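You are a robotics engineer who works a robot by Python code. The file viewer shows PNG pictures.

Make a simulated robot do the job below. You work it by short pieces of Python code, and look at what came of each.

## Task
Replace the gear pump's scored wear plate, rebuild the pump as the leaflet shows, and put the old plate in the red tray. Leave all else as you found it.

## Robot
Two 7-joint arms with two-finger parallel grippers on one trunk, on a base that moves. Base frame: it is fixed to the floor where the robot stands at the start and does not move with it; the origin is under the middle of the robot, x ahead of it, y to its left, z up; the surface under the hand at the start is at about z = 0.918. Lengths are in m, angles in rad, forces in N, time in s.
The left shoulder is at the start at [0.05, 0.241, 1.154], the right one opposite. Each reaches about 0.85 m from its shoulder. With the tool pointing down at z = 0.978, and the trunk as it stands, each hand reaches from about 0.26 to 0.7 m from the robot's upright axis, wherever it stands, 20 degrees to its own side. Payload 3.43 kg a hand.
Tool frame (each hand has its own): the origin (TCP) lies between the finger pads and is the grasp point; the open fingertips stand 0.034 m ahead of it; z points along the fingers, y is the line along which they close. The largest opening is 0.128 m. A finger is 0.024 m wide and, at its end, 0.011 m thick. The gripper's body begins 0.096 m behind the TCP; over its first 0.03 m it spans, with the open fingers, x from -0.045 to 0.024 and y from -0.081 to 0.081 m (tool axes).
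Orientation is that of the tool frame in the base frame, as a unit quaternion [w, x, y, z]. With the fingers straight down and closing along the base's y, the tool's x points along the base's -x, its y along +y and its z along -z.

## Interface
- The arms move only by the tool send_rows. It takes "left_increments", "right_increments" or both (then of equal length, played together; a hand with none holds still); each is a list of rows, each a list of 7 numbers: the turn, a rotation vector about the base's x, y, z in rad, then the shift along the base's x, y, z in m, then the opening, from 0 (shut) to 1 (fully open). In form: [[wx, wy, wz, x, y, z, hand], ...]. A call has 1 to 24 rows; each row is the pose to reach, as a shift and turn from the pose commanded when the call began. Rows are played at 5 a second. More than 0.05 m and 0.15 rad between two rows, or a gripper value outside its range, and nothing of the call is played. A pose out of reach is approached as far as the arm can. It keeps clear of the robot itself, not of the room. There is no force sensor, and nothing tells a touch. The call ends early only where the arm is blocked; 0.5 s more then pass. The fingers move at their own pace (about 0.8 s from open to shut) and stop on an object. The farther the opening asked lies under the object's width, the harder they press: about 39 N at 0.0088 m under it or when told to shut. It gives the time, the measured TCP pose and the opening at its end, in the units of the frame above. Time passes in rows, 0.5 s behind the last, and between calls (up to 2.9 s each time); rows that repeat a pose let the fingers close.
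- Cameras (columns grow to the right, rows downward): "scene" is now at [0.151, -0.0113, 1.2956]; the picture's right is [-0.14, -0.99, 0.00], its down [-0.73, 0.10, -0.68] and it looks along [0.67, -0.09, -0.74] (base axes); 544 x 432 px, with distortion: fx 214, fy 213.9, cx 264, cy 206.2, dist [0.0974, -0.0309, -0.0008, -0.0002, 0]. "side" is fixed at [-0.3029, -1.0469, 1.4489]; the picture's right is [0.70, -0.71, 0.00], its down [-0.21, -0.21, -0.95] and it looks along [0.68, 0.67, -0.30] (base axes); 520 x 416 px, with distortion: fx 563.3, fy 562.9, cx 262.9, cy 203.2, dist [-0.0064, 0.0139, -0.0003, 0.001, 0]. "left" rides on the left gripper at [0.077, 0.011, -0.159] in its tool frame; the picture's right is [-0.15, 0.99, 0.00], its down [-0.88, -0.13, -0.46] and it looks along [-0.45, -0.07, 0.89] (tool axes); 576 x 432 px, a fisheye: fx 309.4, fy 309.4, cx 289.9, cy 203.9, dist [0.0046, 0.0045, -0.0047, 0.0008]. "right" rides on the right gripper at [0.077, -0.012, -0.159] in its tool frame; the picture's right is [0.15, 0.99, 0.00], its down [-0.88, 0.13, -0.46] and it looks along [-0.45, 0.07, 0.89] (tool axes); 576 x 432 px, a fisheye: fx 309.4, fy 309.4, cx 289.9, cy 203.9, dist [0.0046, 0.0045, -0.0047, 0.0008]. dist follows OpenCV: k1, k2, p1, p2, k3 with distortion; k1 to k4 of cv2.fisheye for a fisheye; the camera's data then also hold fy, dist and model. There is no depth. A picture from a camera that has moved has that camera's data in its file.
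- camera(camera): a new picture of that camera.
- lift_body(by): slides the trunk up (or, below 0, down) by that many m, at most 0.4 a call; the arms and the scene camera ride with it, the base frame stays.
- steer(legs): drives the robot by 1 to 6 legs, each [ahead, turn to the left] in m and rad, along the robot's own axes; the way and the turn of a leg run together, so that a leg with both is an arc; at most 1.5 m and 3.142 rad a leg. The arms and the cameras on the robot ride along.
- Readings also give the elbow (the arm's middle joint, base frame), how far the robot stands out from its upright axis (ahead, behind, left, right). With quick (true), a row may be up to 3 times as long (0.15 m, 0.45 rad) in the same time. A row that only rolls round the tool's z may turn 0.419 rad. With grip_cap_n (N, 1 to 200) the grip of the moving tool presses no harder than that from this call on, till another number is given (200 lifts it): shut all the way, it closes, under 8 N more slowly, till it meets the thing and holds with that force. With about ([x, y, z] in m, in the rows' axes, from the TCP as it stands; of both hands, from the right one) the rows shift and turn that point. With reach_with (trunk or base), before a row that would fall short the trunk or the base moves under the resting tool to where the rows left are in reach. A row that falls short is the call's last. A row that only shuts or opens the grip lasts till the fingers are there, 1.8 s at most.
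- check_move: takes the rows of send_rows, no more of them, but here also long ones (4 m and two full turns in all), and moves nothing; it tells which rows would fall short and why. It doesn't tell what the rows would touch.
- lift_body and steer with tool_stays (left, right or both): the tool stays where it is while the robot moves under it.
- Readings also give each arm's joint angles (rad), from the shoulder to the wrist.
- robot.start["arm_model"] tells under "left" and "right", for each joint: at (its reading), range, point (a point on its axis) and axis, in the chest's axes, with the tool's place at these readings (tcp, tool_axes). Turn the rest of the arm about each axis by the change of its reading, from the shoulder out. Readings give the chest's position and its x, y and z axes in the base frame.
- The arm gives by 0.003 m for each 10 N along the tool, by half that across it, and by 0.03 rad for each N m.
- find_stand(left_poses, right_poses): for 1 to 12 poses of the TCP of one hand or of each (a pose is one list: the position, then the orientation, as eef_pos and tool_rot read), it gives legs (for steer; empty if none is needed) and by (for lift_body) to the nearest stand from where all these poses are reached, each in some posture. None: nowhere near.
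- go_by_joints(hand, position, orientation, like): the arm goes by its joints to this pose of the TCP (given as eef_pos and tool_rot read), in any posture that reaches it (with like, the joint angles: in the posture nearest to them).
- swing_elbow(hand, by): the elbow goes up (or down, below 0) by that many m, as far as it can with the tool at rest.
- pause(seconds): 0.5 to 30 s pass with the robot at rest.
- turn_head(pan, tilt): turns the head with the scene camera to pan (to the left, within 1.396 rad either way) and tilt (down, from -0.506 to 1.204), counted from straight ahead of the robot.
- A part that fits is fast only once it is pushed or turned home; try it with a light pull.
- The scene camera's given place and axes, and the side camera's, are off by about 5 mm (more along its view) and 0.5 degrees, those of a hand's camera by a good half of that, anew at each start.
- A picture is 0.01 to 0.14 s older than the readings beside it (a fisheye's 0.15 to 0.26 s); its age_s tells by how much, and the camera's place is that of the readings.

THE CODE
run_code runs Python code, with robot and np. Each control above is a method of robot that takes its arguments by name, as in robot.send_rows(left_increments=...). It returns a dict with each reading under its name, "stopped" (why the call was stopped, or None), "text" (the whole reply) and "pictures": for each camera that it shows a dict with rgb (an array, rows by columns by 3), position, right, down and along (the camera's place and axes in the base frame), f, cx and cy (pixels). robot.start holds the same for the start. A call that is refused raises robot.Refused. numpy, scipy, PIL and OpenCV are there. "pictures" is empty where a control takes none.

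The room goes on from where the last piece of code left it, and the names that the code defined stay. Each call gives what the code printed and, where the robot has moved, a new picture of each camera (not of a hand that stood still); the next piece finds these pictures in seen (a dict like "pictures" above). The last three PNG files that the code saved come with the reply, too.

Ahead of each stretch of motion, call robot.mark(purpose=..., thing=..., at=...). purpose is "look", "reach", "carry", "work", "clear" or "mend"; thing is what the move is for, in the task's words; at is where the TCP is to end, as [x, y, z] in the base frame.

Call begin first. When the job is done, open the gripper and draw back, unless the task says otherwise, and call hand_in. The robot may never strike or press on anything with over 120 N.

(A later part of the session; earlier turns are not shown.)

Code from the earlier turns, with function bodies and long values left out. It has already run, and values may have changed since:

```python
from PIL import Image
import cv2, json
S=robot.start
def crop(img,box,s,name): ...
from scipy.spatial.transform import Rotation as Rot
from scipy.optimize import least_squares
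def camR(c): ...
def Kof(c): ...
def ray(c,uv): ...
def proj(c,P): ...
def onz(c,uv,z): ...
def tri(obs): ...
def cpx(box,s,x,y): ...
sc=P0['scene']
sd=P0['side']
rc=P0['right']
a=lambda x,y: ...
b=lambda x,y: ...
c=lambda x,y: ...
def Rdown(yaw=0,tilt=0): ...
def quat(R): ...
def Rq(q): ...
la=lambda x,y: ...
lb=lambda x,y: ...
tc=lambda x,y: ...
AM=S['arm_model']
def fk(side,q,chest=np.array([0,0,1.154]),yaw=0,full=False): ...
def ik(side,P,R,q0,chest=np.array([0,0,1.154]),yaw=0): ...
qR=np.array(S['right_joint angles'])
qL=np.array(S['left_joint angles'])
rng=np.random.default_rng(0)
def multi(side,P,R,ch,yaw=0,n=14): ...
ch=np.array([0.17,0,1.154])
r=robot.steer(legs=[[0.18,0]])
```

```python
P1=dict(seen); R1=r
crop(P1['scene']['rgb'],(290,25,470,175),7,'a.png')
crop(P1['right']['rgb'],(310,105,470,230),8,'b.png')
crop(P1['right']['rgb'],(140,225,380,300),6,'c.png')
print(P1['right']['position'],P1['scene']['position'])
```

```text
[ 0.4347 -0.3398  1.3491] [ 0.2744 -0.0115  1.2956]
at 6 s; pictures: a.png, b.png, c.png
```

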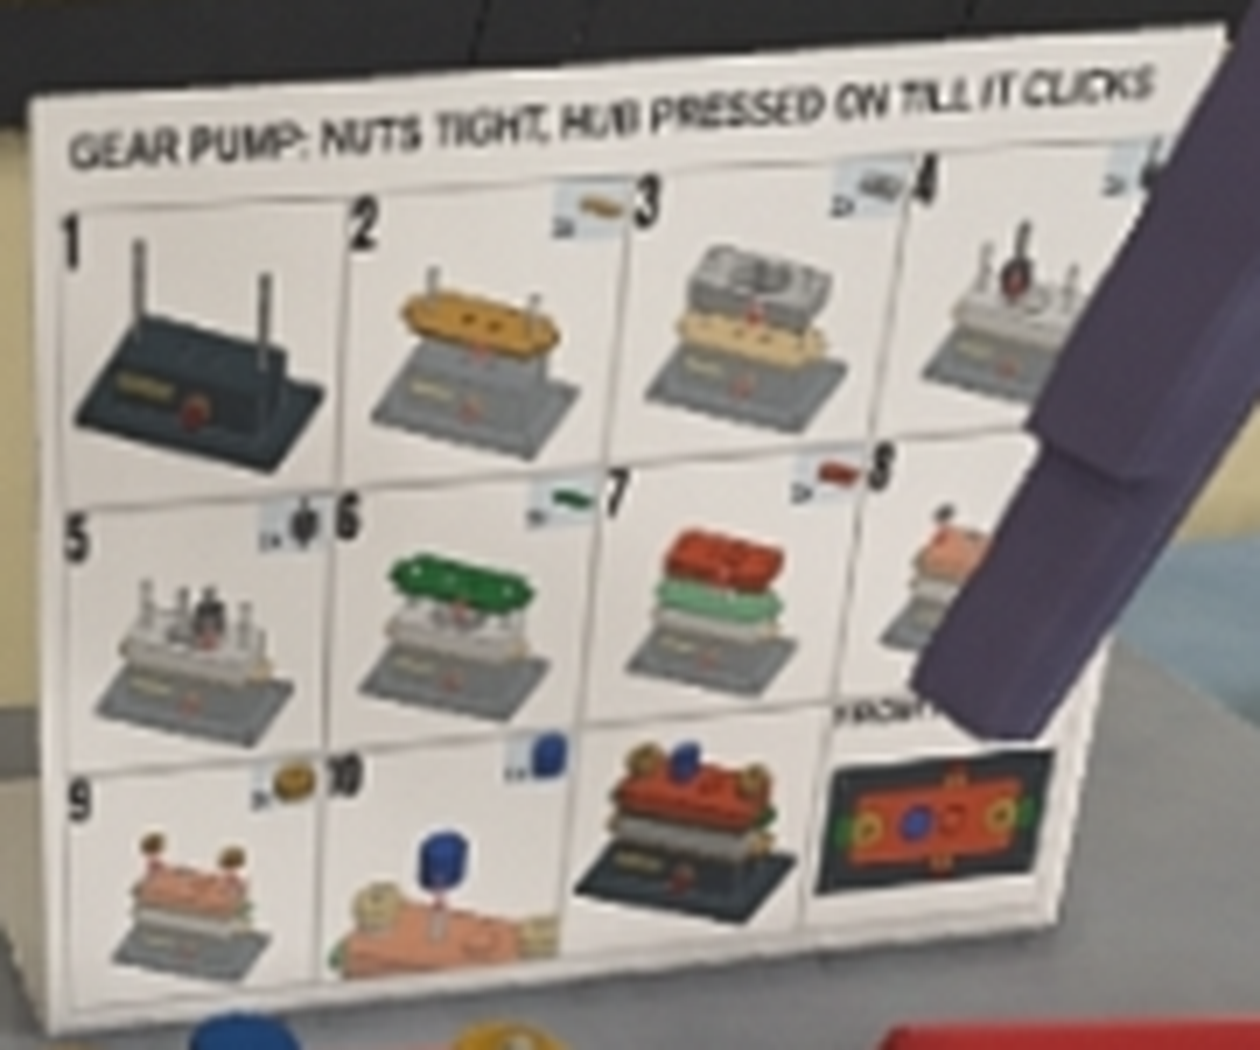

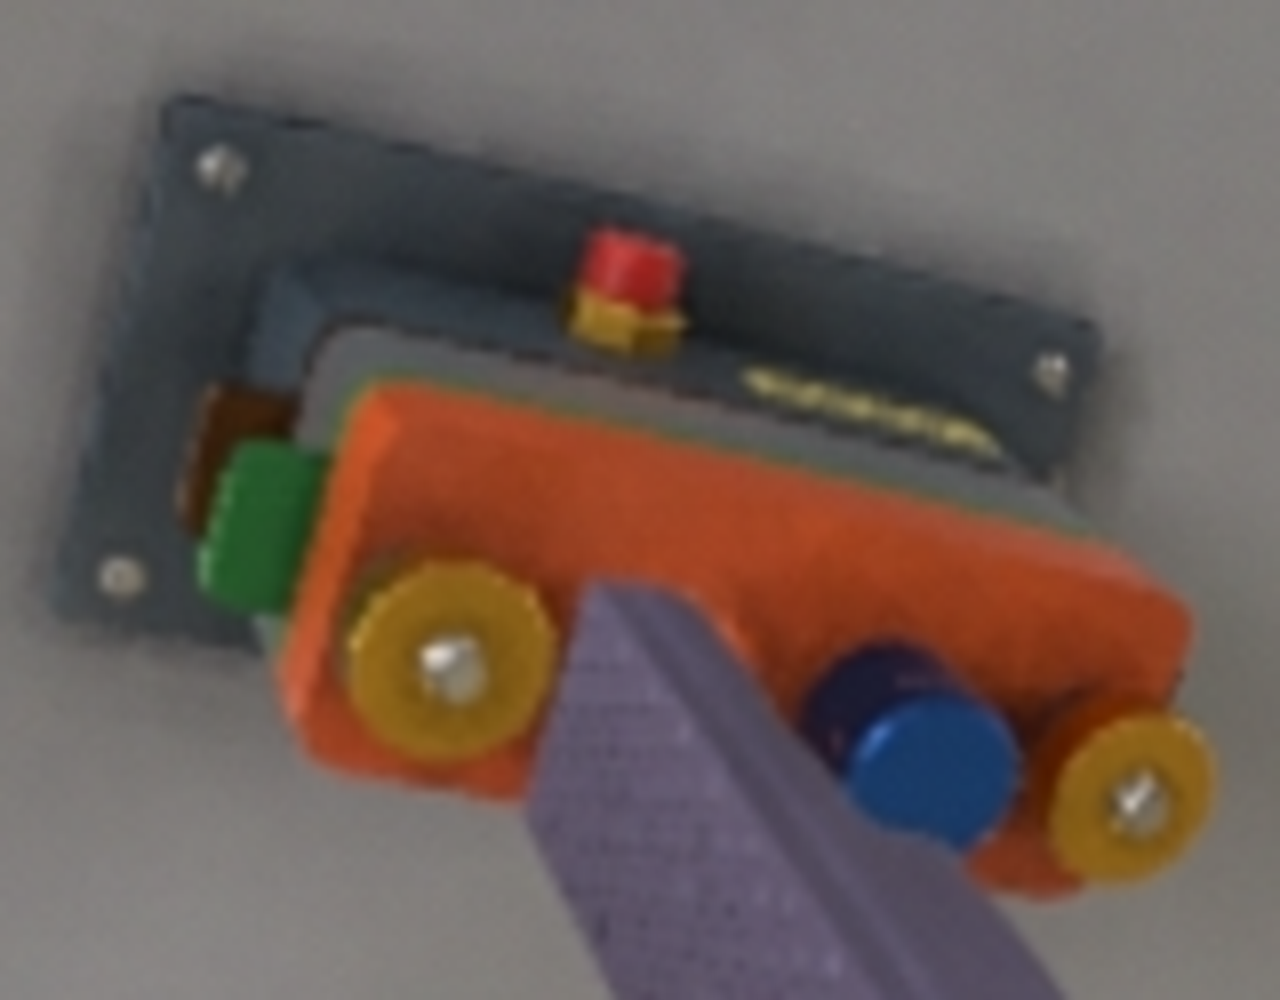

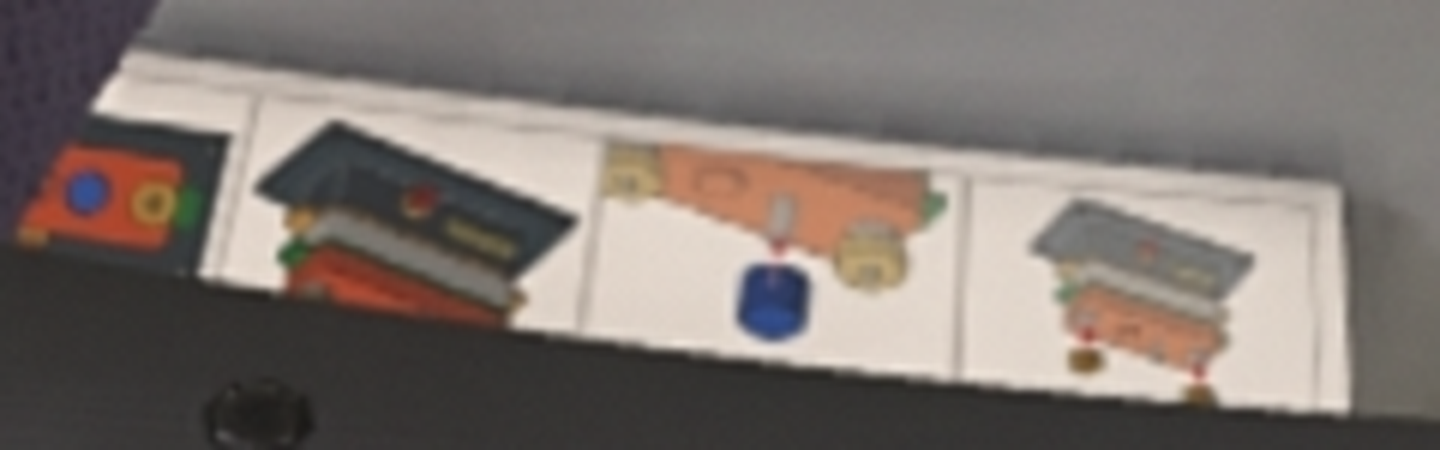

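```python
b1=lambda x,y:cpx((310,105),8,x,y); rc1=P1['right']; sc1=P1['scene']
print('studR',tri([(rc,b(370,755)),(rc1,b1(452,668))]))
print('hubtop',tri([(rc,b(790,833)),(rc1,b1(932,772))]))
print('screwFR',tri([(rc,b(210,195)),(rc1,b1(221,167))]))
print('screwBR',tri([(rc,b(118,525)),(rc1,b1(121,576))]))
print('studL',onz(rc1,b1(1138,800),1.042),'FL',onz(rc1,b1(1052,371),0.926))
ch=np.array([0.124,0,1.154])
P=np.array([0.557,-0.165,1.15])
for qs in [[1.9,0.73,-1.49,1.95,-1.23,1.76,-0.31],[2.2,0.7,-1.8,1.95,-1.1,1.6,-0.4],[2.45,0.6,-2.1,1.95,-0.9,1.4,-0.5]]:
    q,e=ik('right',P,Rdown(-np.pi/2),np.array(qs),ch); print(q.round(2),e,fk('right',q,ch,full=True)[2][3])
    for t in np.linspace(0,1,7):
        p,R,pt=fk('right',qR+(q-qR)*t,ch,full=True); print('    ',p,R[:,2],pt[3])
crop(sc1['rgb'],(220,120,380,250),8,'a.png')
```

```text
studR (array([ 0.5565, -0.2365,  1.0459]), [array([-0.3, -0.1]), array([0.3, 0.1])])
hubtop (array([ 0.5561, -0.1662,  1.0584]), [array([-0.4, -0.2]), array([0.4, 0.1])])
screwFR (array([ 0.5152, -0.2612,  0.9355]), [array([-0.3, -0.1]), array([0.3, 0. ])])
screwBR (array([ 0.5927, -0.2646,  0.9345]), [array([-0., -0.]), array([ 0., -0.])])
studL [ 0.5622 -0.1191  1.042 ] FL [ 0.5243 -0.0902  0.926 ]
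[ 2.02  0.61 -1.44  1.6  -1.17  1.94 -0.48] 3.334246370997815e-05 [ 0.412  -0.4023  1.2718]
     [ 0.5134 -0.3268  1.1894] [-0.0007  0.0018 -1.    ] [ 0.2669 -0.4745  1.3368]
     [ 0.4794 -0.4264  1.1816] [ 0.0947  0.1701 -0.9809] [ 0.192  -0.5232  1.2829]
     [ 0.4702 -0.4528  1.1315] [ 0.1334  0.3928 -0.9099] [ 0.1762 -0.5484  1.1997]
     [ 0.5003 -0.4063  1.0902] [ 0.0725  0.5623 -0.8238] [ 0.2237 -0.5471  1.133 ]
     [ 0.5386 -0.315   1.0885] [-0.0578  0.5737 -0.817 ] [ 0.3078 -0.5195  1.1205]
     [ 0.5556 -0.2218  1.1149] [-0.121   0.3759 -0.9187] [ 0.3839 -0.4693  1.1734]
     [ 0.557 -0.165  1.15 ] [ 0.  0. -1.] [ 0.412  -0.4023  1.2718]
[ 2.24  0.61 -1.75  1.6  -1.02  1.77 -0.57] 3.315792675053756e-05 [ 0.3846 -0.4014  1.3167]
     [ 0.5134 -0.3268  1.1894] [-0.0007  0.0018 -1.    ] [ 0.2669 -0.4745  1.3368]
     [ 0.4803 -0.4251  1.1799] [ 0.1062  0.2004 -0.974 ] [ 0.1878 -0.5236  1.2825]
     [ 0.4766 -0.4433  1.129 ] [ 0.1521  0.4511 -0.8794] [ 0.1741 -0.5487  1.1976]
     [ 0.5114 -0.3834  1.0933] [ 0.0765  0.629  -0.7737] [ 0.2278 -0.5465  1.1356]
     [ 0.5451 -0.2826  1.0979] [-0.0744  0.6251 -0.777 ] [ 0.314  -0.5179  1.137 ]
     [ 0.5538 -0.1949  1.1211] [-0.1353  0.3988 -0.907 ] [ 0.3801 -0.4673  1.2074]
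     [ 0.557 -0.165  1.15 ] [ 0.  0. -1.] [ 0.3846 -0.4014  1.3167]
[ 2.46  0.54 -2.06  1.6  -0.84  1.61 -0.69] 3.492689595670888e-05 [ 0.3547 -0.386   1.361 ]
     [ 0.5134 -0.3268  1.1894] [-0.0007  0.0018 -1.    ] [ 0.2669 -0.4745  1.3368]
     [ 0.4809 -0.4234  1.1764] [ 0.1152  0.2431 -0.9631] [ 0.1838 -0.5253  1.2791]
     [ 0.4839 -0.4292  1.124 ] [ 0.1604  0.5289 -0.8334] [ 0.1753 -0.5497  1.1901]
     [ 0.5226 -0.3509  1.0959] [ 0.0534  0.7093 -0.7028] [ 0.2392 -0.5442  1.1339]
     [ 0.5477 -0.2388  1.1069] [-0.1265  0.6762 -0.7257] [ 0.3283 -0.5107  1.153 ]
     [ 0.5477 -0.1608  1.1234] [-0.1728  0.4132 -0.8941] [ 0.3803 -0.4554  1.2436]
     [ 0.557 -0.165  1.15 ] [ 0.  0. -1.] [ 0.3547 -0.386   1.361 ]
at 6 s; pictures: a.png
```

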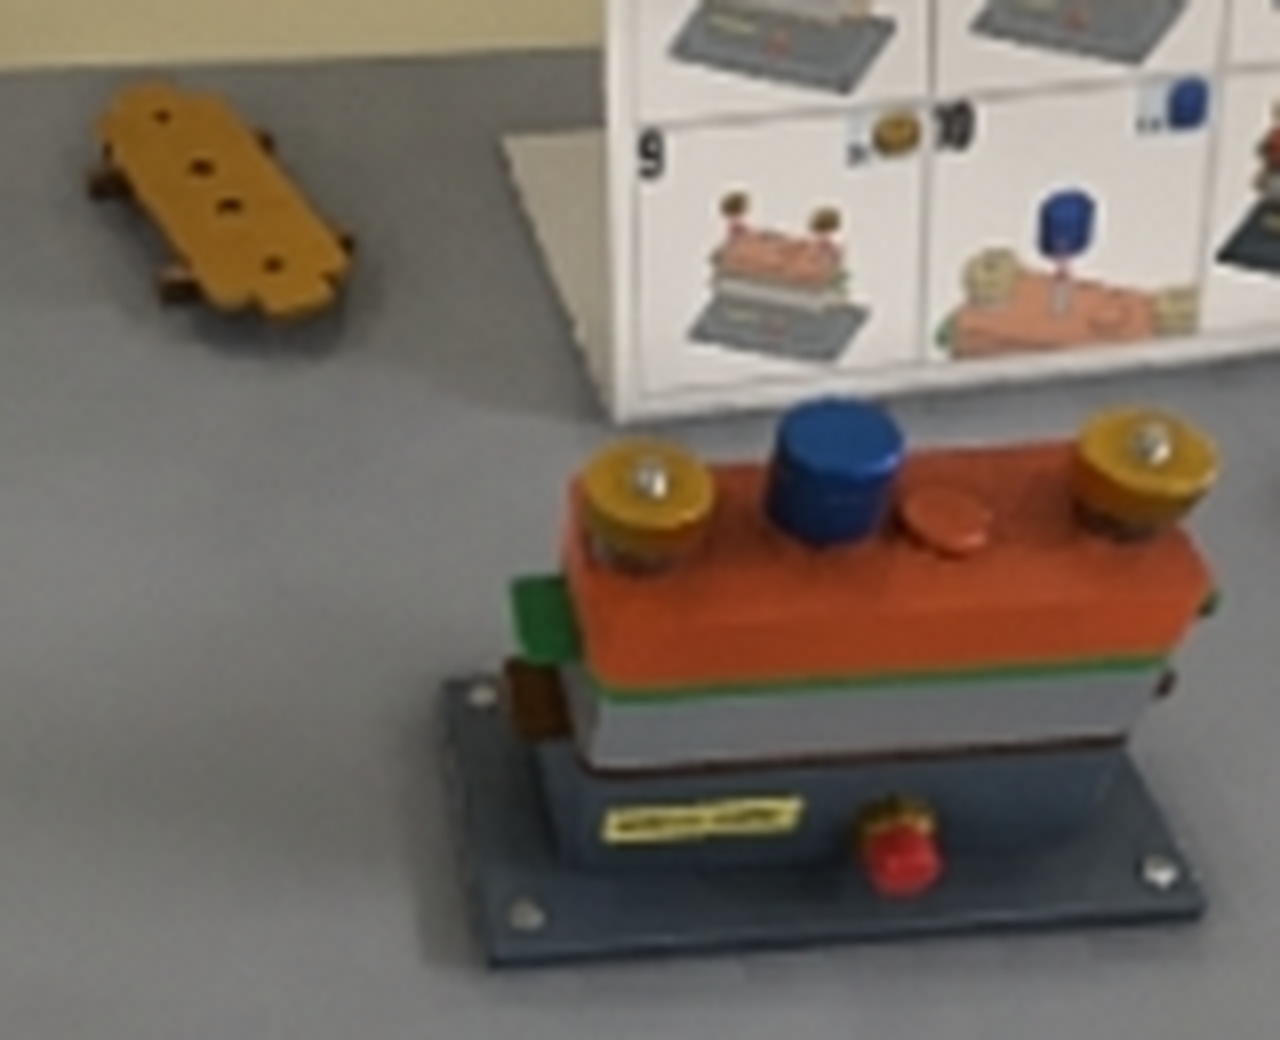

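```python
for P in ([0.557,-0.17,1.20],[0.55,-0.20,1.20],[0.545,-0.17,1.23]):
  for qs in [[2.2,0.7,-1.8,1.95,-1.1,1.6,-0.4],[2.45,0.6,-2.1,1.95,-0.9,1.4,-0.5]]:
    q,e=ik('right',np.array(P),Rdown(-np.pi/2),np.array(qs),ch); print(P,q.round(2),round(e,4))
    lo=[]
    for t in np.linspace(0,1,11):
        p,R=fk('right',qR+(q-qR)*t,ch); tips=[p+R@np.array([0,s*0.07,0.034]) for s in (-1,1)]
        k=min(tips,key=lambda v:v[2]); lo.append((round(p[2],3),k.round(3).tolist()))
    print('   ',lo[3:9])
```

```text
[0.557, -0.17, 1.2] [ 2.3   0.56 -1.72  1.46 -0.98  1.88 -0.62] 0.0
    [(np.float64(1.149), [0.421, -0.473, 1.092]), (np.float64(1.121), [0.43, -0.439, 1.067]), (np.float64(1.108), [0.45, -0.388, 1.06]), (np.float64(1.111), [0.47, -0.331, 1.071]), (np.float64(1.127), [0.482, -0.274, 1.093]), (np.float64(1.148), [0.62, -0.183, 1.118])]
[0.557, -0.17, 1.2] [ 2.5   0.51 -2.03  1.46 -0.8   1.74 -0.74] 0.0001
    [(np.float64(1.142), [0.428, -0.46, 1.083]), (np.float64(1.117), [0.441, -0.417, 1.061]), (np.float64(1.109), [0.461, -0.359, 1.059]), (np.float64(1.117), [0.477, -0.296, 1.075]), (np.float64(1.133), [0.483, -0.239, 1.099]), (np.float64(1.151), [0.482, -0.195, 1.122])]
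[0.55, -0.2, 1.2] [ 2.32  0.65 -1.72  1.51 -0.99  1.9  -0.65] 0.0
    [(np.float64(1.152), [0.417, -0.476, 1.096]), (np.float64(1.125), [0.423, -0.446, 1.071]), (np.float64(1.11), [0.44, -0.399, 1.062]), (np.float64(1.112), [0.459, -0.346, 1.07]), (np.float64(1.126), [0.472, -0.294, 1.091]), (np.float64(1.146), [0.478, -0.249, 1.116])]
[0.55, -0.2, 1.2] [ 2.53  0.59 -2.05  1.51 -0.82  1.76 -0.77] 0.0
    [(np.float64(1.145), [0.424, -0.464, 1.087]), (np.float64(1.12), [0.434, -0.425, 1.063]), (np.float64(1.11), [0.453, -0.37, 1.059]), (np.float64(1.115), [0.469, -0.312, 1.073]), (np.float64(1.131), [0.476, -0.259, 1.095]), (np.float64(1.148), [0.477, -0.219, 1.118])]
[0.545, -0.17, 1.23] [ 2.35  0.54 -1.69  1.41 -0.94  1.94 -0.62] 0.0001
    [(np.float64(1.155), [0.419, -0.473, 1.098]), (np.float64(1.13), [0.427, -0.439, 1.075]), (np.float64(1.119), [0.447, -0.39, 1.071]), (np.float64(1.126), [0.466, -0.334, 1.085]), (np.float64(1.145), [0.478, -0.278, 1.112]), (np.float64(1.171), [0.613, -0.185, 1.141])]
[0.545, -0.17, 1.23] [ 2.54  0.5  -2.    1.41 -0.77  1.81 -0.75] 0.0001
    [(np.float64(1.149), [0.425, -0.461, 1.089]), (np.float64(1.126), [0.438, -0.419, 1.069]), (np.float64(1.12), [0.458, -0.362, 1.07]), (np.float64(1.131), [0.474, -0.301, 1.089]), (np.float64(1.151), [0.479, -0.246, 1.116]), (np.float64(1.173), [0.477, -0.202, 1.144])]
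at 6 s; pictures: none, as the robot has not moved
```

```python
robot.mark(purpose='reach',thing='hub',at=[0.557,-0.17,1.20])
try:
    r=robot.go_by_joints(hand='right',position=[0.557,-0.17,1.20],orientation=quat(Rdown(-np.pi/2)),like=[2.35,0.55,-1.8,1.46,-0.94,1.85,-0.65])
    print(r['text'])
except robot.Refused as e: print('refused',e)
```

```text
clock: 11.5
left_eef_pos: [0.6169, 0.4527, 1.081]
left_tool_rot: [0.0, 0.0, 1.0, -0.001]
left_finger_gap: 0.1281
left_joint angles: [-0.611, 2.344, 0.45, 1.253, 2.248, -1.501, 0.066]
left_elbow: [0.3179, 0.4569, 1.3274]
right_eef_pos: [0.5567, -0.1701, 1.1998]
right_tool_rot: [0.001, 0.708, 0.707, -0.001]
right_finger_gap: 0.1277
right_joint angles: [2.396, 0.539, -1.859, 1.454, -0.899, 1.815, -0.675]
right_elbow: [0.3596, -0.3848, 1.3516]
trunk travel left (down, up): [-0.325, 0.076]
robot x, y, heading: [0.125, -0.0004, -0.002]
stands out: [0.538, 0.28, 0.534, 0.454]
chest position: [0.1238, -0.0002, 1.153]
chest axes: [[1.0, -0.0014, 0.0], [0.0014, 1.0, -0.0001], [0.0, 0.0001, 1.0]]
head pan, tilt: [-0.138, 0.826]
at 11 s; pictures: scene, right, side
```

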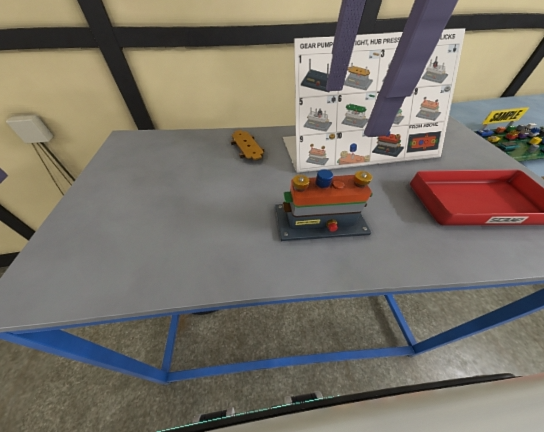

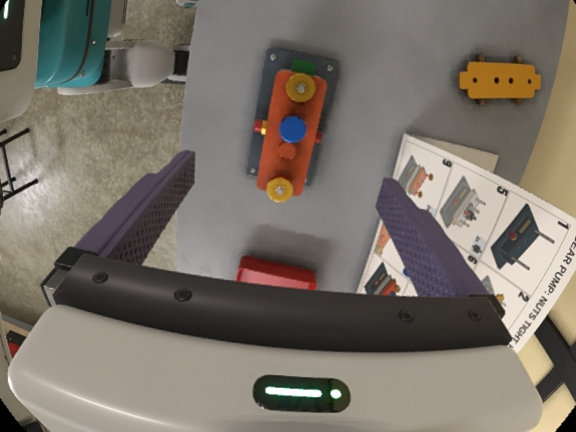

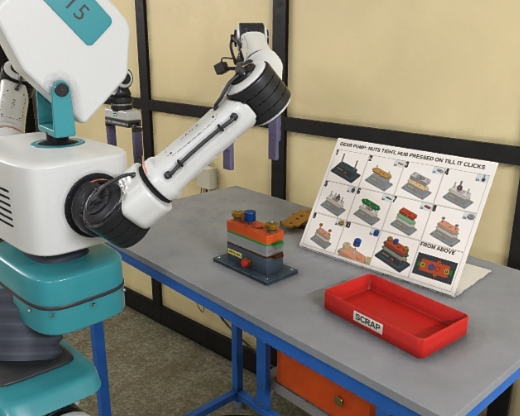

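```python
P2=dict(seen); R2=r; rc2=P2['right']
print({k:v for k,v in rc2.items() if k!='rgb'})
crop(rc2['rgb'],(235,40,350,210),7,'a.png')
crop(rc2['rgb'],(445,45,555,115),10,'b.png')
im=Image.fromarray(rc2['rgb']).crop((350,125,576,350)).resize((1356,1350),Image.LANCZOS).rotate(-115,expand=False); im.save('c.png')
```

```text
{'position': array([ 0.5461, -0.0935,  1.3595]), 'right': array([0.9894, 0.1457, 0.0022]), 'down': array([ 0.1285, -0.8798,  0.4575]), 'along': array([ 0.0686, -0.4524, -0.8893]), 'f': 309.4, 'cx': 289.9, 'cy': 203.9, 'fy': 309.4, 'dist': array([ 0.0046,  0.0045, -0.0047,  0.0008]), 'model': 'fisheye', 'age_s': 0.193}
at 11 s; pictures: a.png, b.png, c.png
```

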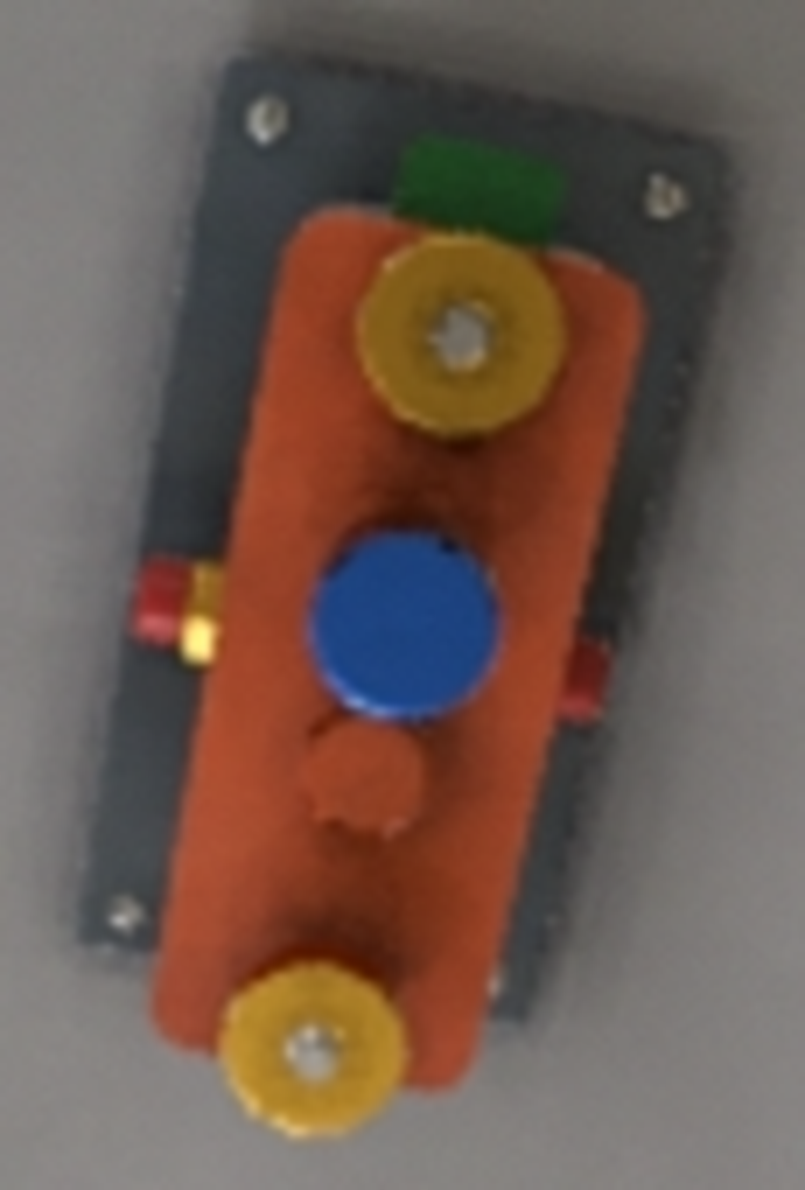

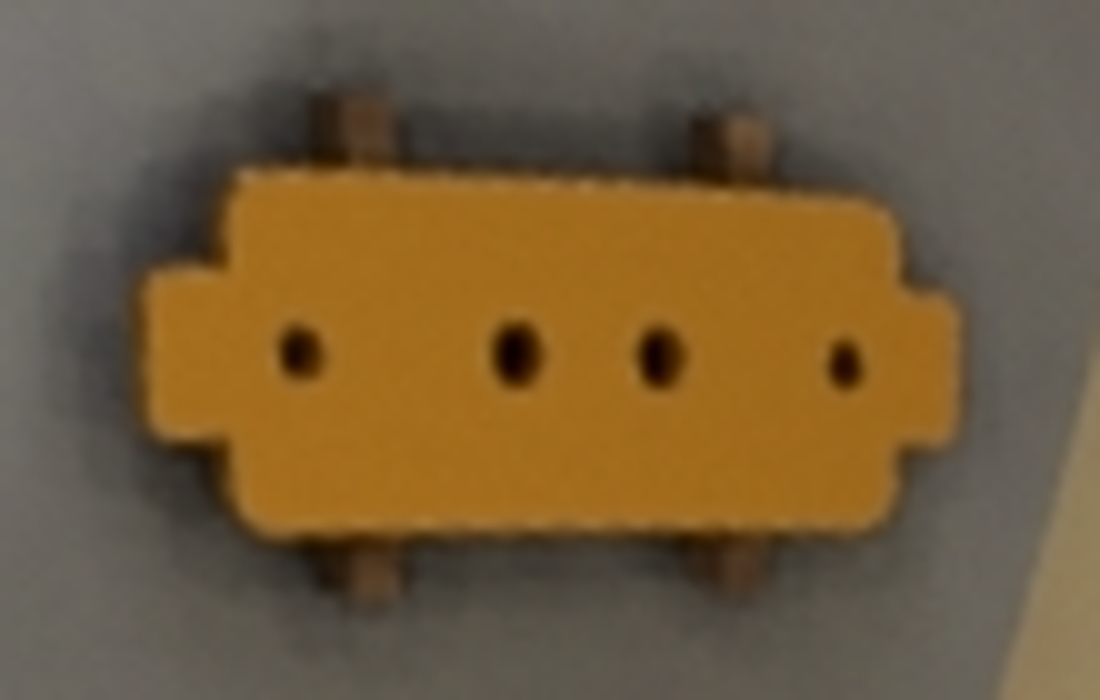

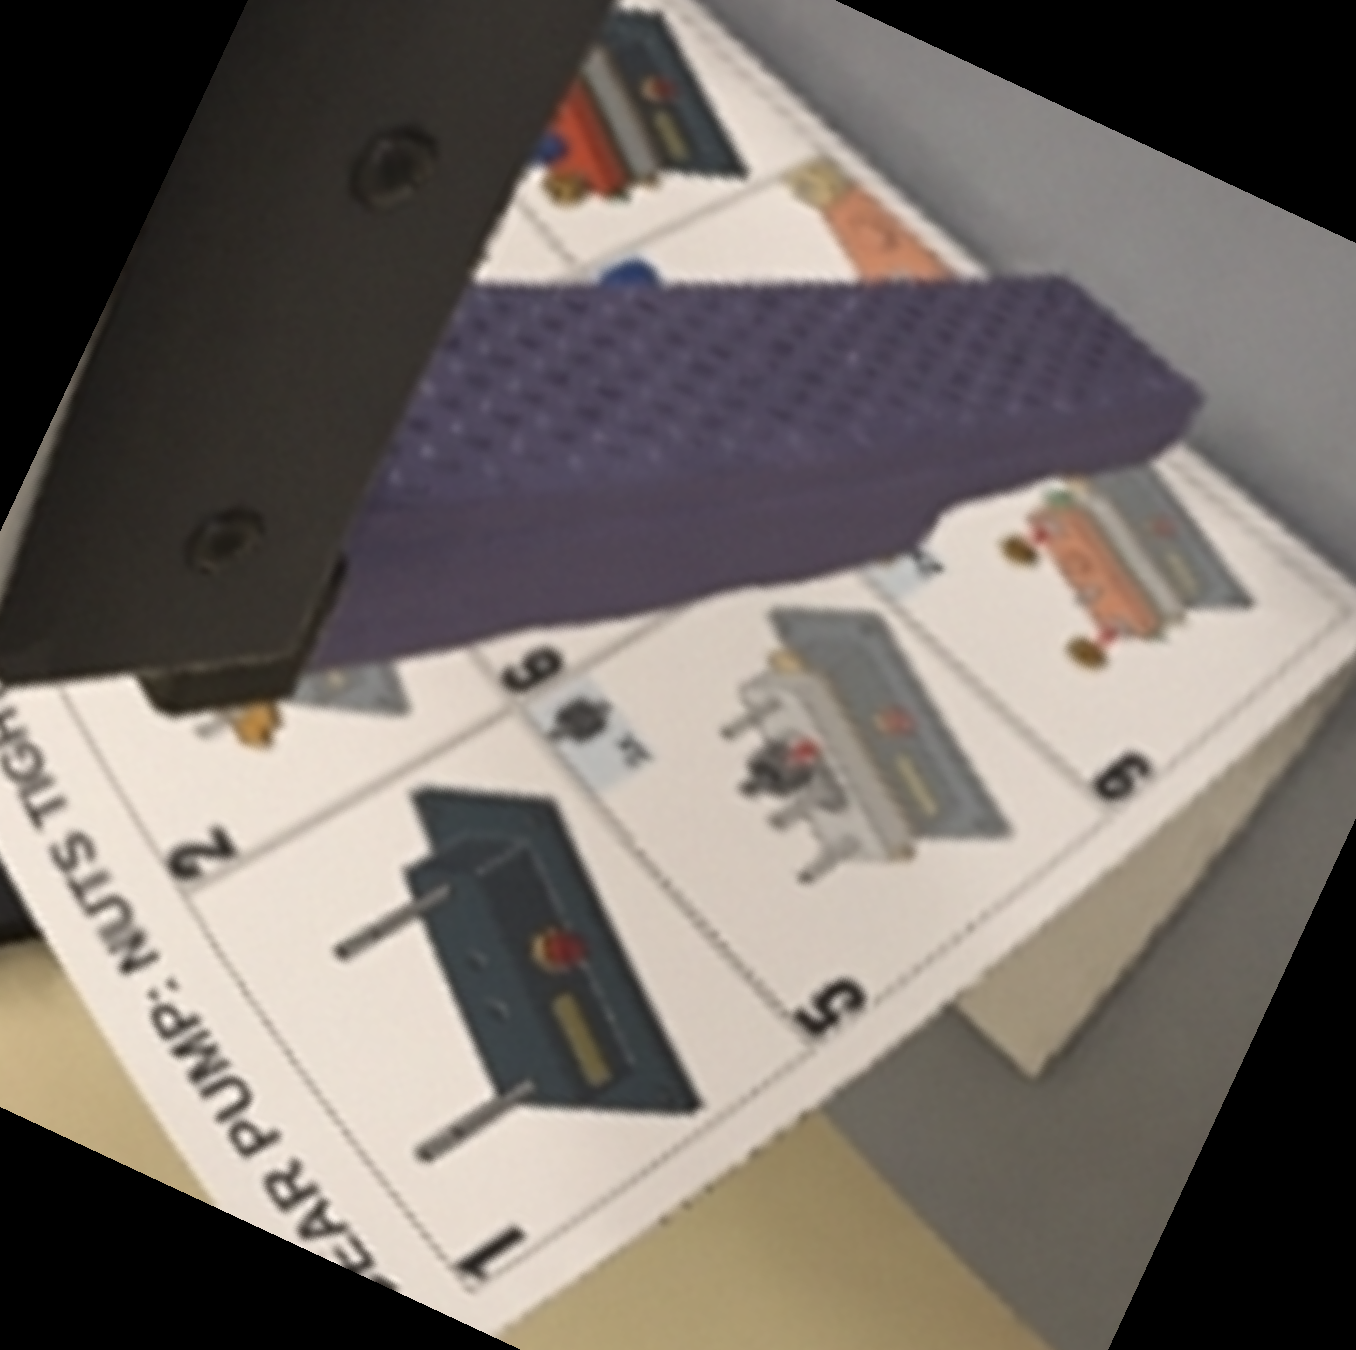

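```python
VIEWS={}
LAST={'r':R2}
def snap(name,cam='right',n=4):
    ims=[];
    for i in range(n):
        rr=robot.camera(camera=cam); c=dict(rr['pictures'][cam]); ims.append(c['rgb'].astype(np.float32))
    c['f32']=np.mean(ims,0); c['rgb']=c['f32'].round().astype(np.uint8); c['cam']=cam
    c['rd']={k:v for k,v in rr.items() if k not in('pictures','text')}
    VIEWS[name]=c; return c
import time; t=time.time()
v=snap('v2'); print(time.time()-t, v['rd'])
def show(c,box,s,name,pts=None,lines=None,gamma=1.0,grid=False):
    img=c['rgb'] if isinstance(c,dict) else c
    if gamma!=1: img=(255*(img/255.)**gamma).astype(np.uint8)
    im=np.array(Image.fromarray(img).crop(box).resize((int((box[2]-box[0])*s),int((box[3]-box[1])*s)),Image.BICUBIC))
    T=lambda uv:((np.array(uv)+0.5-np.array(box[:2]))*s-0.5)
    if pts is not None:
        for uv in T(np.array(pts).reshape(-1,2)): cv2.circle(im,(int(round(uv[0]*16)),int(round(uv[1]*16))),2*16,(0,255,255),-1,cv2.LINE_AA,4)
    for L in (lines or []):
        cv2.polylines(im,[np.round(T(L)*16).astype(np.int32)],False,(255,255,0),1,cv2.LINE_AA,4)
    Image.fromarray(im).save(name)
def toolpose(rd,side='right'): return np.array(rd[side+'_eef_pos']),Rq(rd[side+'_tool_rot'])
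p,R=toolpose(v['rd']); g=v['rd']['right_finger_gap']
def fingerlines(c,p,R,g):
    L=[]
    for s in(-1,1):
        for y in (g/2,):
            pts=[[0.012,s*y,z] for z in np.linspace(-0.06,0.034,8)]+[[-0.012,s*y,z] for z in np.linspace(0.034,-0.06,8)]
            L.append(proj(c,p+np.array(pts)@R.T))
        L.append(proj(c,p+np.array([[0.012,s*g/2,0.034],[0.012,s*(g/2+0.011),0.034],[0.012,s*(g/2+0.011),0.0]])@R.T))
    return L
L=fingerlines(v,p,R,g)
show(v,(120,135,220,235),10,'a.png',lines=L,gamma=0.7);show(v,(360,160,460,260),10,'b.png',lines=L,gamma=0.7)
print((v['position']-p)@R, camR(v)@R)
```

```text
3.2892699241638184 {'stopped': None, 'taken': ''}
Traceback (most recent call last):
  File "code14", line 24, in <module>
    p,R=toolpose(v['rd']); g=v['rd']['right_finger_gap']
        ~~~~~~~~^^^^^^^^^
  File "code14", line 23, in toolpose
    def toolpose(rd,side='right'): return np.array(rd[side+'_eef_pos']),Rq(rd[side+'_tool_rot'])
                                                   ~~^^^^^^^^^^^^^^^^^
KeyError: 'right_eef_pos'
at 11 s; pictures: none, as the robot has not moved
```

```python
def snap(name,cam='right',n=4):
    ims=[];
    for i in range(n):
        rr=robot.camera(camera=cam); c=dict(rr['pictures'][cam]); ims.append(c['rgb'].astype(np.float32))
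    c['f32']=np.mean(ims,0); c['rgb']=c['f32'].round().astype(np.uint8); c['cam']=cam
    c['rd']={k:v for k,v in LAST['r'].items() if k not in('pictures','text')}
    VIEWS[name]=c; return c
v['rd']={k:x for k,x in R2.items() if k not in('pictures','text')}
print(v['position'],rc2['position'])
p,R=toolpose(v['rd']); g=v['rd']['right_finger_gap']
def fingerlines(c,p,R,g):
    L=[]
    for s in(-1,1):
        for y in (g/2,):
            pts=[[0.012,s*y,z] for z in np.linspace(-0.06,0.034,8)]+[[-0.012,s*y,z] for z in np.linspace(0.034,-0.06,8)]
            L.append(proj(c,p+np.array(pts)@R.T))
        L.append(proj(c,p+np.array([[0.012,s*g/2,0.034],[0.012,s*(g/2+0.011),0.034],[0.012,s*(g/2+0.011),0.0]])@R.T))
    return L
L=fingerlines(v,p,R,g)
show(v,(120,135,220,235),10,'a.png',lines=L,gamma=0.7);show(v,(360,160,460,260),10,'b.png',lines=L,gamma=0.7)
for cc,rd in((v,R2),(rc1,R1),(rc,S)):
    p,R=toolpose(rd); print((cc['position']-p)@R, (camR(cc)@R).ravel())
print(R2['right_tool_rot'],R2['right_joint angles'])
```

```text
[ 0.5461 -0.0935  1.3595] [ 0.5461 -0.0935  1.3595]
[ 0.0761 -0.0107 -0.1599] [ 0.1471  0.9892 -0.0026 -0.8809  0.1297 -0.455  -0.4498  0.0692  0.8906]
[ 0.0784 -0.0123 -0.1595] [ 0.1479  0.989  -0.0008 -0.8802  0.1311 -0.4562 -0.451   0.0681  0.8899]
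[ 0.0767 -0.0112 -0.1601] [ 0.1467  0.9892 -0.0013 -0.8797  0.1299 -0.4573 -0.4522  0.0682  0.8893]
[0.001, 0.708, 0.707, -0.001] [2.396, 0.539, -1.859, 1.454, -0.899, 1.815, -0.675]
at 11 s; pictures: a.png, b.png
```

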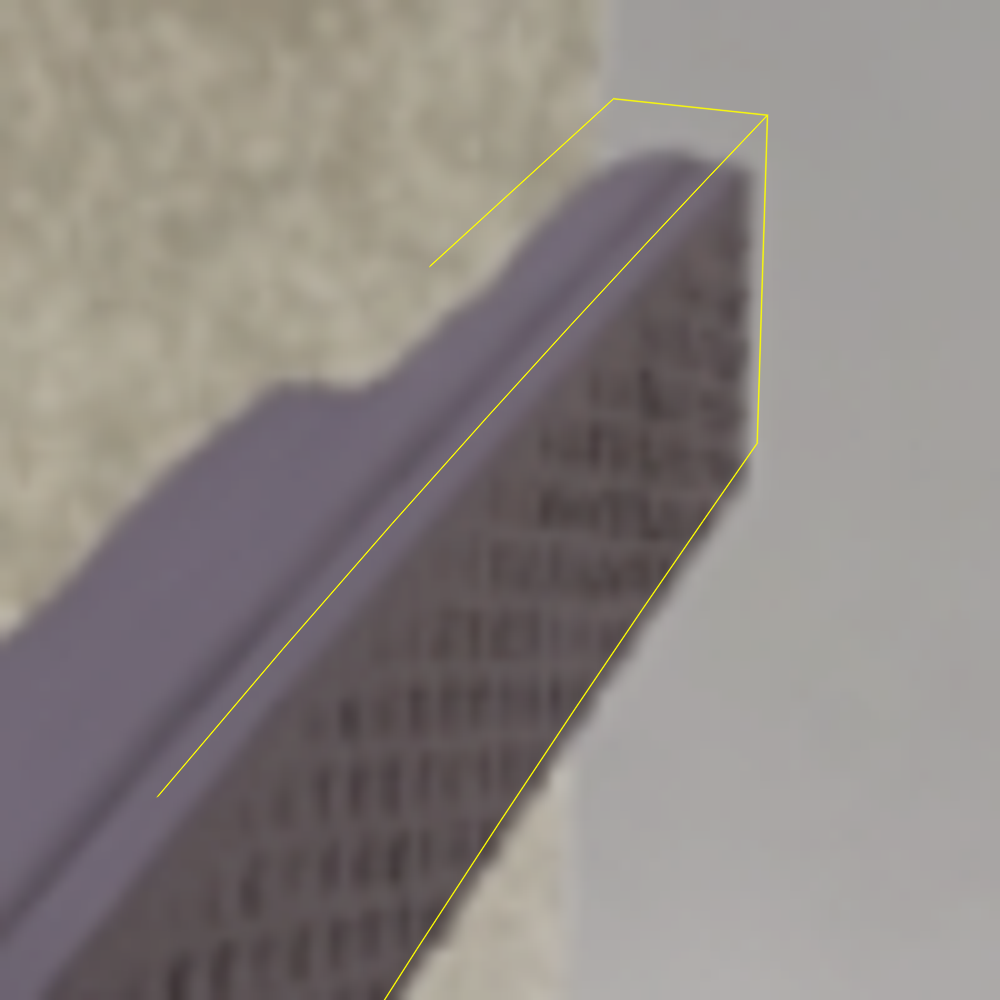

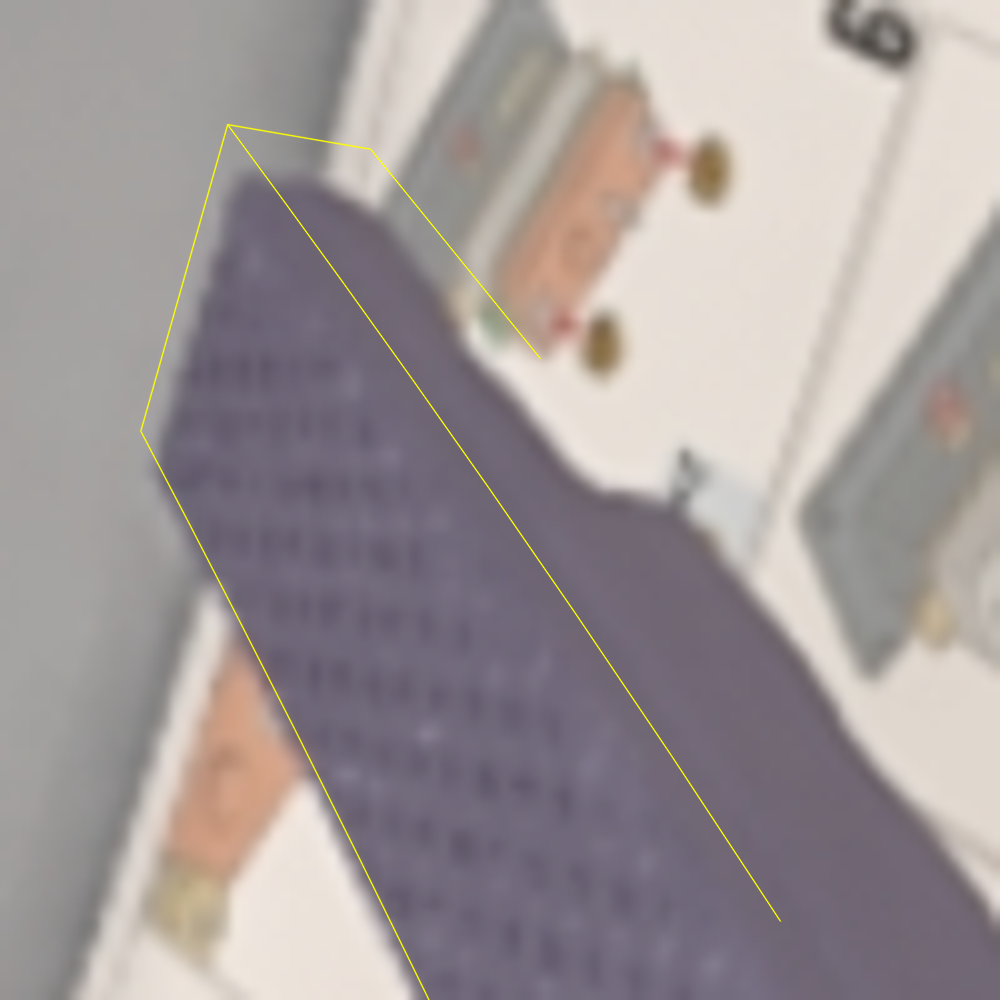

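```python
def tag(c,cam,rd):
    c=dict(c); c['cam']=cam; c['rd']={k:x for k,x in rd.items() if k not in('pictures','text','arm_model')}; c['f32']=c['rgb'].astype(np.float32); return c
VIEWS['v0']=tag(rc,'right',S);VIEWS['v1']=tag(rc1,'right',R1);VIEWS['s0']=tag(sc,'scene',S);VIEWS['s1']=tag(sc1,'scene',R1);VIEWS['d0']=tag(sd,'side',S)
# nominal mount from all (reading, camera) pairs
MOUNTLOG=[]
def logmount(c,rd):
    p,R=toolpose(rd); MOUNTLOG.append(((c['position']-p)@R, camR(c)@R))
for n in('v0','v1','v2'): logmount(VIEWS[n],VIEWS[n]['rd'])
def mount():
    t=np.mean([m[0] for m in MOUNTLOG]+[np.array([0.077,-0.012,-0.159])]*4,0)
    return t,Rot.from_matrix([m[1] for m in MOUNTLOG]).mean().as_matrix()
def toolfromcam(c):
    t,M=mount(); C=Rot.from_matrix(camR(c)).as_matrix(); R=C.T@M; return c['position']-R@t,R
ERR={'right':np.zeros(6),'scene':np.zeros(6),'side':np.zeros(6),'left':np.zeros(6)}
def cor(c,e=None):
    if e is None: e=ERR[c['cam']]
    C=camR(c); d=dict(c); d['position']=c['position']+e[:3]@C
    C2=Rot.from_rotvec(e[3:]).as_matrix().T@C
    d['right'],d['down'],d['along']=C2; return d
a2=lambda x,y:cpx((235,40),7,x,y); b2=lambda x,y:cpx((445,45),10,x,y); s1=lambda x,y:cpx((220,120),8,x,y)
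OBS={
'nutR':{'v0':b(372,743),'v1':b1(451,659),'v2':a2(314,1048),'s1':s1(1146,450),'s0':a(952,335),'d0':c(648,303)},
'nutL':{'v1':b1(1133,797),'v2':a2(462,334),'s1':s1(648,485),'s0':a(538,355),'d0':c(338,198)},
'hubtop':{'v0':b(790,833),'v1':b1(932,772),'v2':a2(405,628),'s1':s1(840,438),'s0':a(697,310),'d0':c(450,198)},
'FR':{'v0':b(210,195),'v1':b1(221,167),'v2':a2(124,914),'s1':s1(1159,871),'s0':a(980,715),'d0':c(603,797)},
'FL':{'v1':b1(1052,371),'v2':a2(267,120),'s1':s1(526,914),'s0':a(447,750),'d0':c(175,606)},
'BR':{'v0':b(118,525),'v1':b1(121,576),'d0':c(825,712)},
'BL':{'v2':a2(664,197),'s1':s1(484,694)},
'h1':{'v2':b2(299,352),'s1':s1(274,264),'s0':a(245,258),'d0':c(820,296)},
'h2':{'v2':b2(517,354),'s1':s1(230,205),'s0':a(205,211),'d0':c(875,257)},
'h3':{'v2':b2(660,357),'s1':s1(201,166),'s0':a(181,178),'d0':c(915,232)},
'h4':{'v2':b2(845,364),'s1':s1(162,116),'s0':a(148,134),'d0':c(968,193)},
}
FING=[('v2',(1,-1),(194.5,151.3)),('v2',(-1,-1),(194.2,183.0)),('v2',(1,1),(383.5,176.7)),('v2',(-1,1),(374.8,206.0))]
def BA(OBS,W=None,verbose=True):
    names=list(OBS); X0=[tri([(cor(VIEWS[v]),uv) for v,uv in OBS[n].items()])[0] for n in names]
    cams=['right','scene','side']; sig={'right':[.002,.002,.003,.004,.004,.004],'scene':[.003,.003,.005,.006,.006,.006],'side':[.003,.003,.005,.006,.006,.006]}
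    TP={v:toolfromcam(VIEWS[v]) for v,_,_ in FING}
    def f(x):
        E={k:x[6*i:6*i+6] for i,k in enumerate(cams)}; w=x[18]; X=x[19:].reshape(-1,3); CV={}
        res=[E[k]/sig[k] for k in cams]+[[(w-0.0115)/0.0007]]
        for n,P in zip(names,X):
            for v,uv in OBS[n].items():
                if v not in CV: CV[v]=cor(VIEWS[v],E[VIEWS[v]['cam']])
                res.append((proj(CV[v],P)-uv)/((W or {}).get(v,0.4)))
        for v,(sx,sy),uv in FING:
            if v not in CV: CV[v]=cor(VIEWS[v],E['right'])
            p,R=TP[v]; g=VIEWS[v]['rd']['right_finger_gap']
            res.append((proj(CV[v],p+R@np.array([sx*w,sy*g/2,0.034]))-uv)/0.7)
        return np.concatenate(res)
    s=least_squares(f,np.r_[np.concatenate([ERR[k] for k in cams]),0.0115,np.ravel(X0)],x_scale=0.001)
    for i,k in enumerate(cams): ERR[k]=s.x[6*i:6*i+6]
    sdv=np.sqrt(np.diag(np.linalg.inv(s.jac.T@s.jac)))
    out=dict(zip(names,s.x[19:].reshape(-1,3)))
    if verbose:
        print('rms',np.sqrt(np.mean(s.fun**2)),'w',s.x[18]); print(ERR,sdv[:6])
        for i,n in enumerate(names): print(n,out[n],sdv[19+3*i:22+3*i],{v:np.round(proj(cor(VIEWS[v]),out[n])-uv,1).tolist() for v,uv in OBS[n].items()})
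        print(s.fun[-2*len(FING):]*0.7)
    return out
PT=BA(OBS)
print(toolfromcam(VIEWS['v2']))
```

```text
rms 0.6199124953076225 w 0.011425256336734043
{'right': array([ 0.002 , -0.0015,  0.0031,  0.0038, -0.007 ,  0.0027]), 'scene': array([-0.0011,  0.0017, -0.0008, -0.0005,  0.0093, -0.0018]), 'side': array([-0.0003, -0.0008,  0.0023,  0.0021,  0.006 ,  0.001 ]), 'left': array([0., 0., 0., 0., 0., 0.])} [0.0005 0.0005 0.0007 0.0023 0.0015 0.0016]
nutR [ 0.5556 -0.2369  1.0389] [0.0003 0.0003 0.001 ] {'v0': [-0.2, 0.1], 'v1': [-0.0, -0.1], 'v2': [0.0, 0.0], 's1': [0.0, 0.3], 's0': [-0.3, -0.6], 'd0': [-0.3, 0.1]}
nutL [ 0.5616 -0.1217  1.0384] [0.0004 0.0004 0.0011] {'v1': [-0.1, 0.2], 'v2': [-0.4, -0.1], 's1': [-0.1, -0.0], 's0': [-0.2, -0.1], 'd0': [0.4, 0.2]}
hubtop [ 0.5592 -0.1642  1.049 ] [0.0004 0.0004 0.001 ] {'v0': [-0.0, -0.4], 'v1': [-0.3, 1.0], 'v2': [-0.6, -0.2], 's1': [0.2, -0.0], 's0': [-0.2, 0.2], 'd0': [-0.2, 0.0]}
FR [ 0.5149 -0.2617  0.9284] [0.0004 0.0004 0.0013] {'v0': [0.0, -0.4], 'v1': [0.1, 0.1], 'v2': [0.4, 0.2], 's1': [0.2, 0.0], 's0': [-0.2, 0.0], 'd0': [-0.1, -0.2]}
FL [ 0.5236 -0.0948  0.9273] [0.0005 0.0006 0.0014] {'v1': [-0.2, 0.4], 'v2': [-0.2, -0.0], 's1': [0.2, 0.2], 's0': [-0.2, 0.0], 'd0': [-0.1, -0.1]}
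BR [ 0.5928 -0.2656  0.9274] [0.0009 0.0006 0.0017] {'v0': [0.3, -0.2], 'v1': [-0.2, 0.1], 'd0': [0.1, -0.1]}
BL [ 0.6011 -0.0985  0.9286] [0.0008 0.0007 0.0022] {'v2': [-0.0, 0.0], 's1': [-0.1, -0.0]}
h1 [ 0.8197 -0.0626  0.9332] [0.0014 0.0009 0.0019] {'v2': [-0.0, -0.1], 's1': [0.2, 0.1], 's0': [-0.1, -0.3], 'd0': [0.1, 0.1]}
h2 [ 0.8602 -0.0504  0.9335] [0.0017 0.0009 0.0021] {'v2': [0.0, -0.2], 's1': [0.2, 0.2], 's0': [0.1, -0.3], 'd0': [0.2, 0.0]}
h3 [ 0.8893 -0.0419  0.9334] [0.0019 0.001  0.0021] {'v2': [0.1, -0.1], 's1': [0.2, 0.2], 's0': [0.0, -0.1], 'd0': [0.1, -0.1]}
h4 [ 0.9294 -0.0299  0.9341] [0.0022 0.0011 0.0022] {'v2': [0.1, -0.1], 's1': [0.4, -0.0], 's0': [-0.1, 0.1], 'd0': [-0.1, 0.1]}
[ 0.8868 -0.332   0.4689 -0.4866  0.7437 -0.0756  1.0694  0.1795]
(array([ 0.5579, -0.1708,  1.2003]), array([[ 0.0015,  1.    ,  0.0008],
       [ 1.    , -0.0015, -0.0014],
       [-0.0014,  0.0008, -1.    ]]))
at 11 s; pictures: none, as the robot has not moved
```

```python
PC=np.array([0.5586,-0.1793]); PYAW=-0.052
def PW(u,w,z):
    u,w,z=np.broadcast_arrays(np.array(u,float),np.array(w,float),np.array(z,float))
    c_,s_=np.cos(PYAW),np.sin(PYAW)
    return np.stack([PC[0]+w*c_-u*s_,PC[1]+w*s_+u*c_,z],-1)
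def toP(P):
    d=np.array(P)[...,:2]-PC; c_,s_=np.cos(PYAW),np.sin(PYAW)
    return np.stack([-d[...,0]*s_+d[...,1]*c_,d[...,0]*c_+d[...,1]*s_,np.array(P)[...,2]],-1)
def rect(c,fn,ar,br,res,name=None,step=0.01,gamma=0.8):
    A=np.arange(ar[0],ar[1],res*np.sign(ar[1]-ar[0]));B=np.arange(br[0],br[1],res*np.sign(br[1]-br[0]))
    a_,b_=np.meshgrid(A,B); P=fn(a_,b_).reshape(-1,3); uv=proj(cor(c),P).astype(np.float32).reshape(len(B),len(A),2)
    im=cv2.remap(c['f32'],uv[...,0],uv[...,1],cv2.INTER_CUBIC).clip(0,255); im=(255*(im/255)**gamma).astype(np.uint8).copy()
    for t in np.arange(np.ceil(min(ar)/step)*step,max(ar),step):
        i=int(round(abs(t-ar[0])/res)); cv2.line(im,(i,0),(i,10),(255,255,0),1); cv2.putText(im,'%d'%round(t*1000),(i-12,22),0,0.4,(255,255,0),1)
    for t in np.arange(np.ceil(min(br)/step)*step,max(br),step):
        i=int(round(abs(t-br[0])/res)); cv2.line(im,(0,i),(10,i),(255,255,0),1); cv2.putText(im,'%d'%round(t*1000),(12,i+4),0,0.4,(255,255,0),1)
    if name: Image.fromarray(im).save(name)
    return im
d2=snap('d2','side',6); s2=snap('s2','scene',6)
rect(v,lambda a,b:PW(a,b,1.021),(0.1,-0.1),(0.05,-0.05),0.0002,'a.png')
i1=rect(d2,lambda a,b:PW(a,-0.024,b),(0.1,-0.1),(1.06,0.91),0.0002); 
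i2=rect(d2,lambda a,b:PW(a,0,b),(0.1,-0.1),(1.06,0.99),0.0002)
Image.fromarray(np.vstack([i2,i1])).save('b.png')
i1=rect(s2,lambda a,b:PW(a,-0.024,b),(0.1,-0.1),(1.06,0.91),0.0002); 
i2=rect(s2,lambda a,b:PW(a,0,b),(0.1,-0.1),(1.06,0.99),0.0002)
Image.fromarray(np.vstack([i2,i1])).save('c.png')
```

```text
at 11 s; pictures: a.png, b.png, c.png
```

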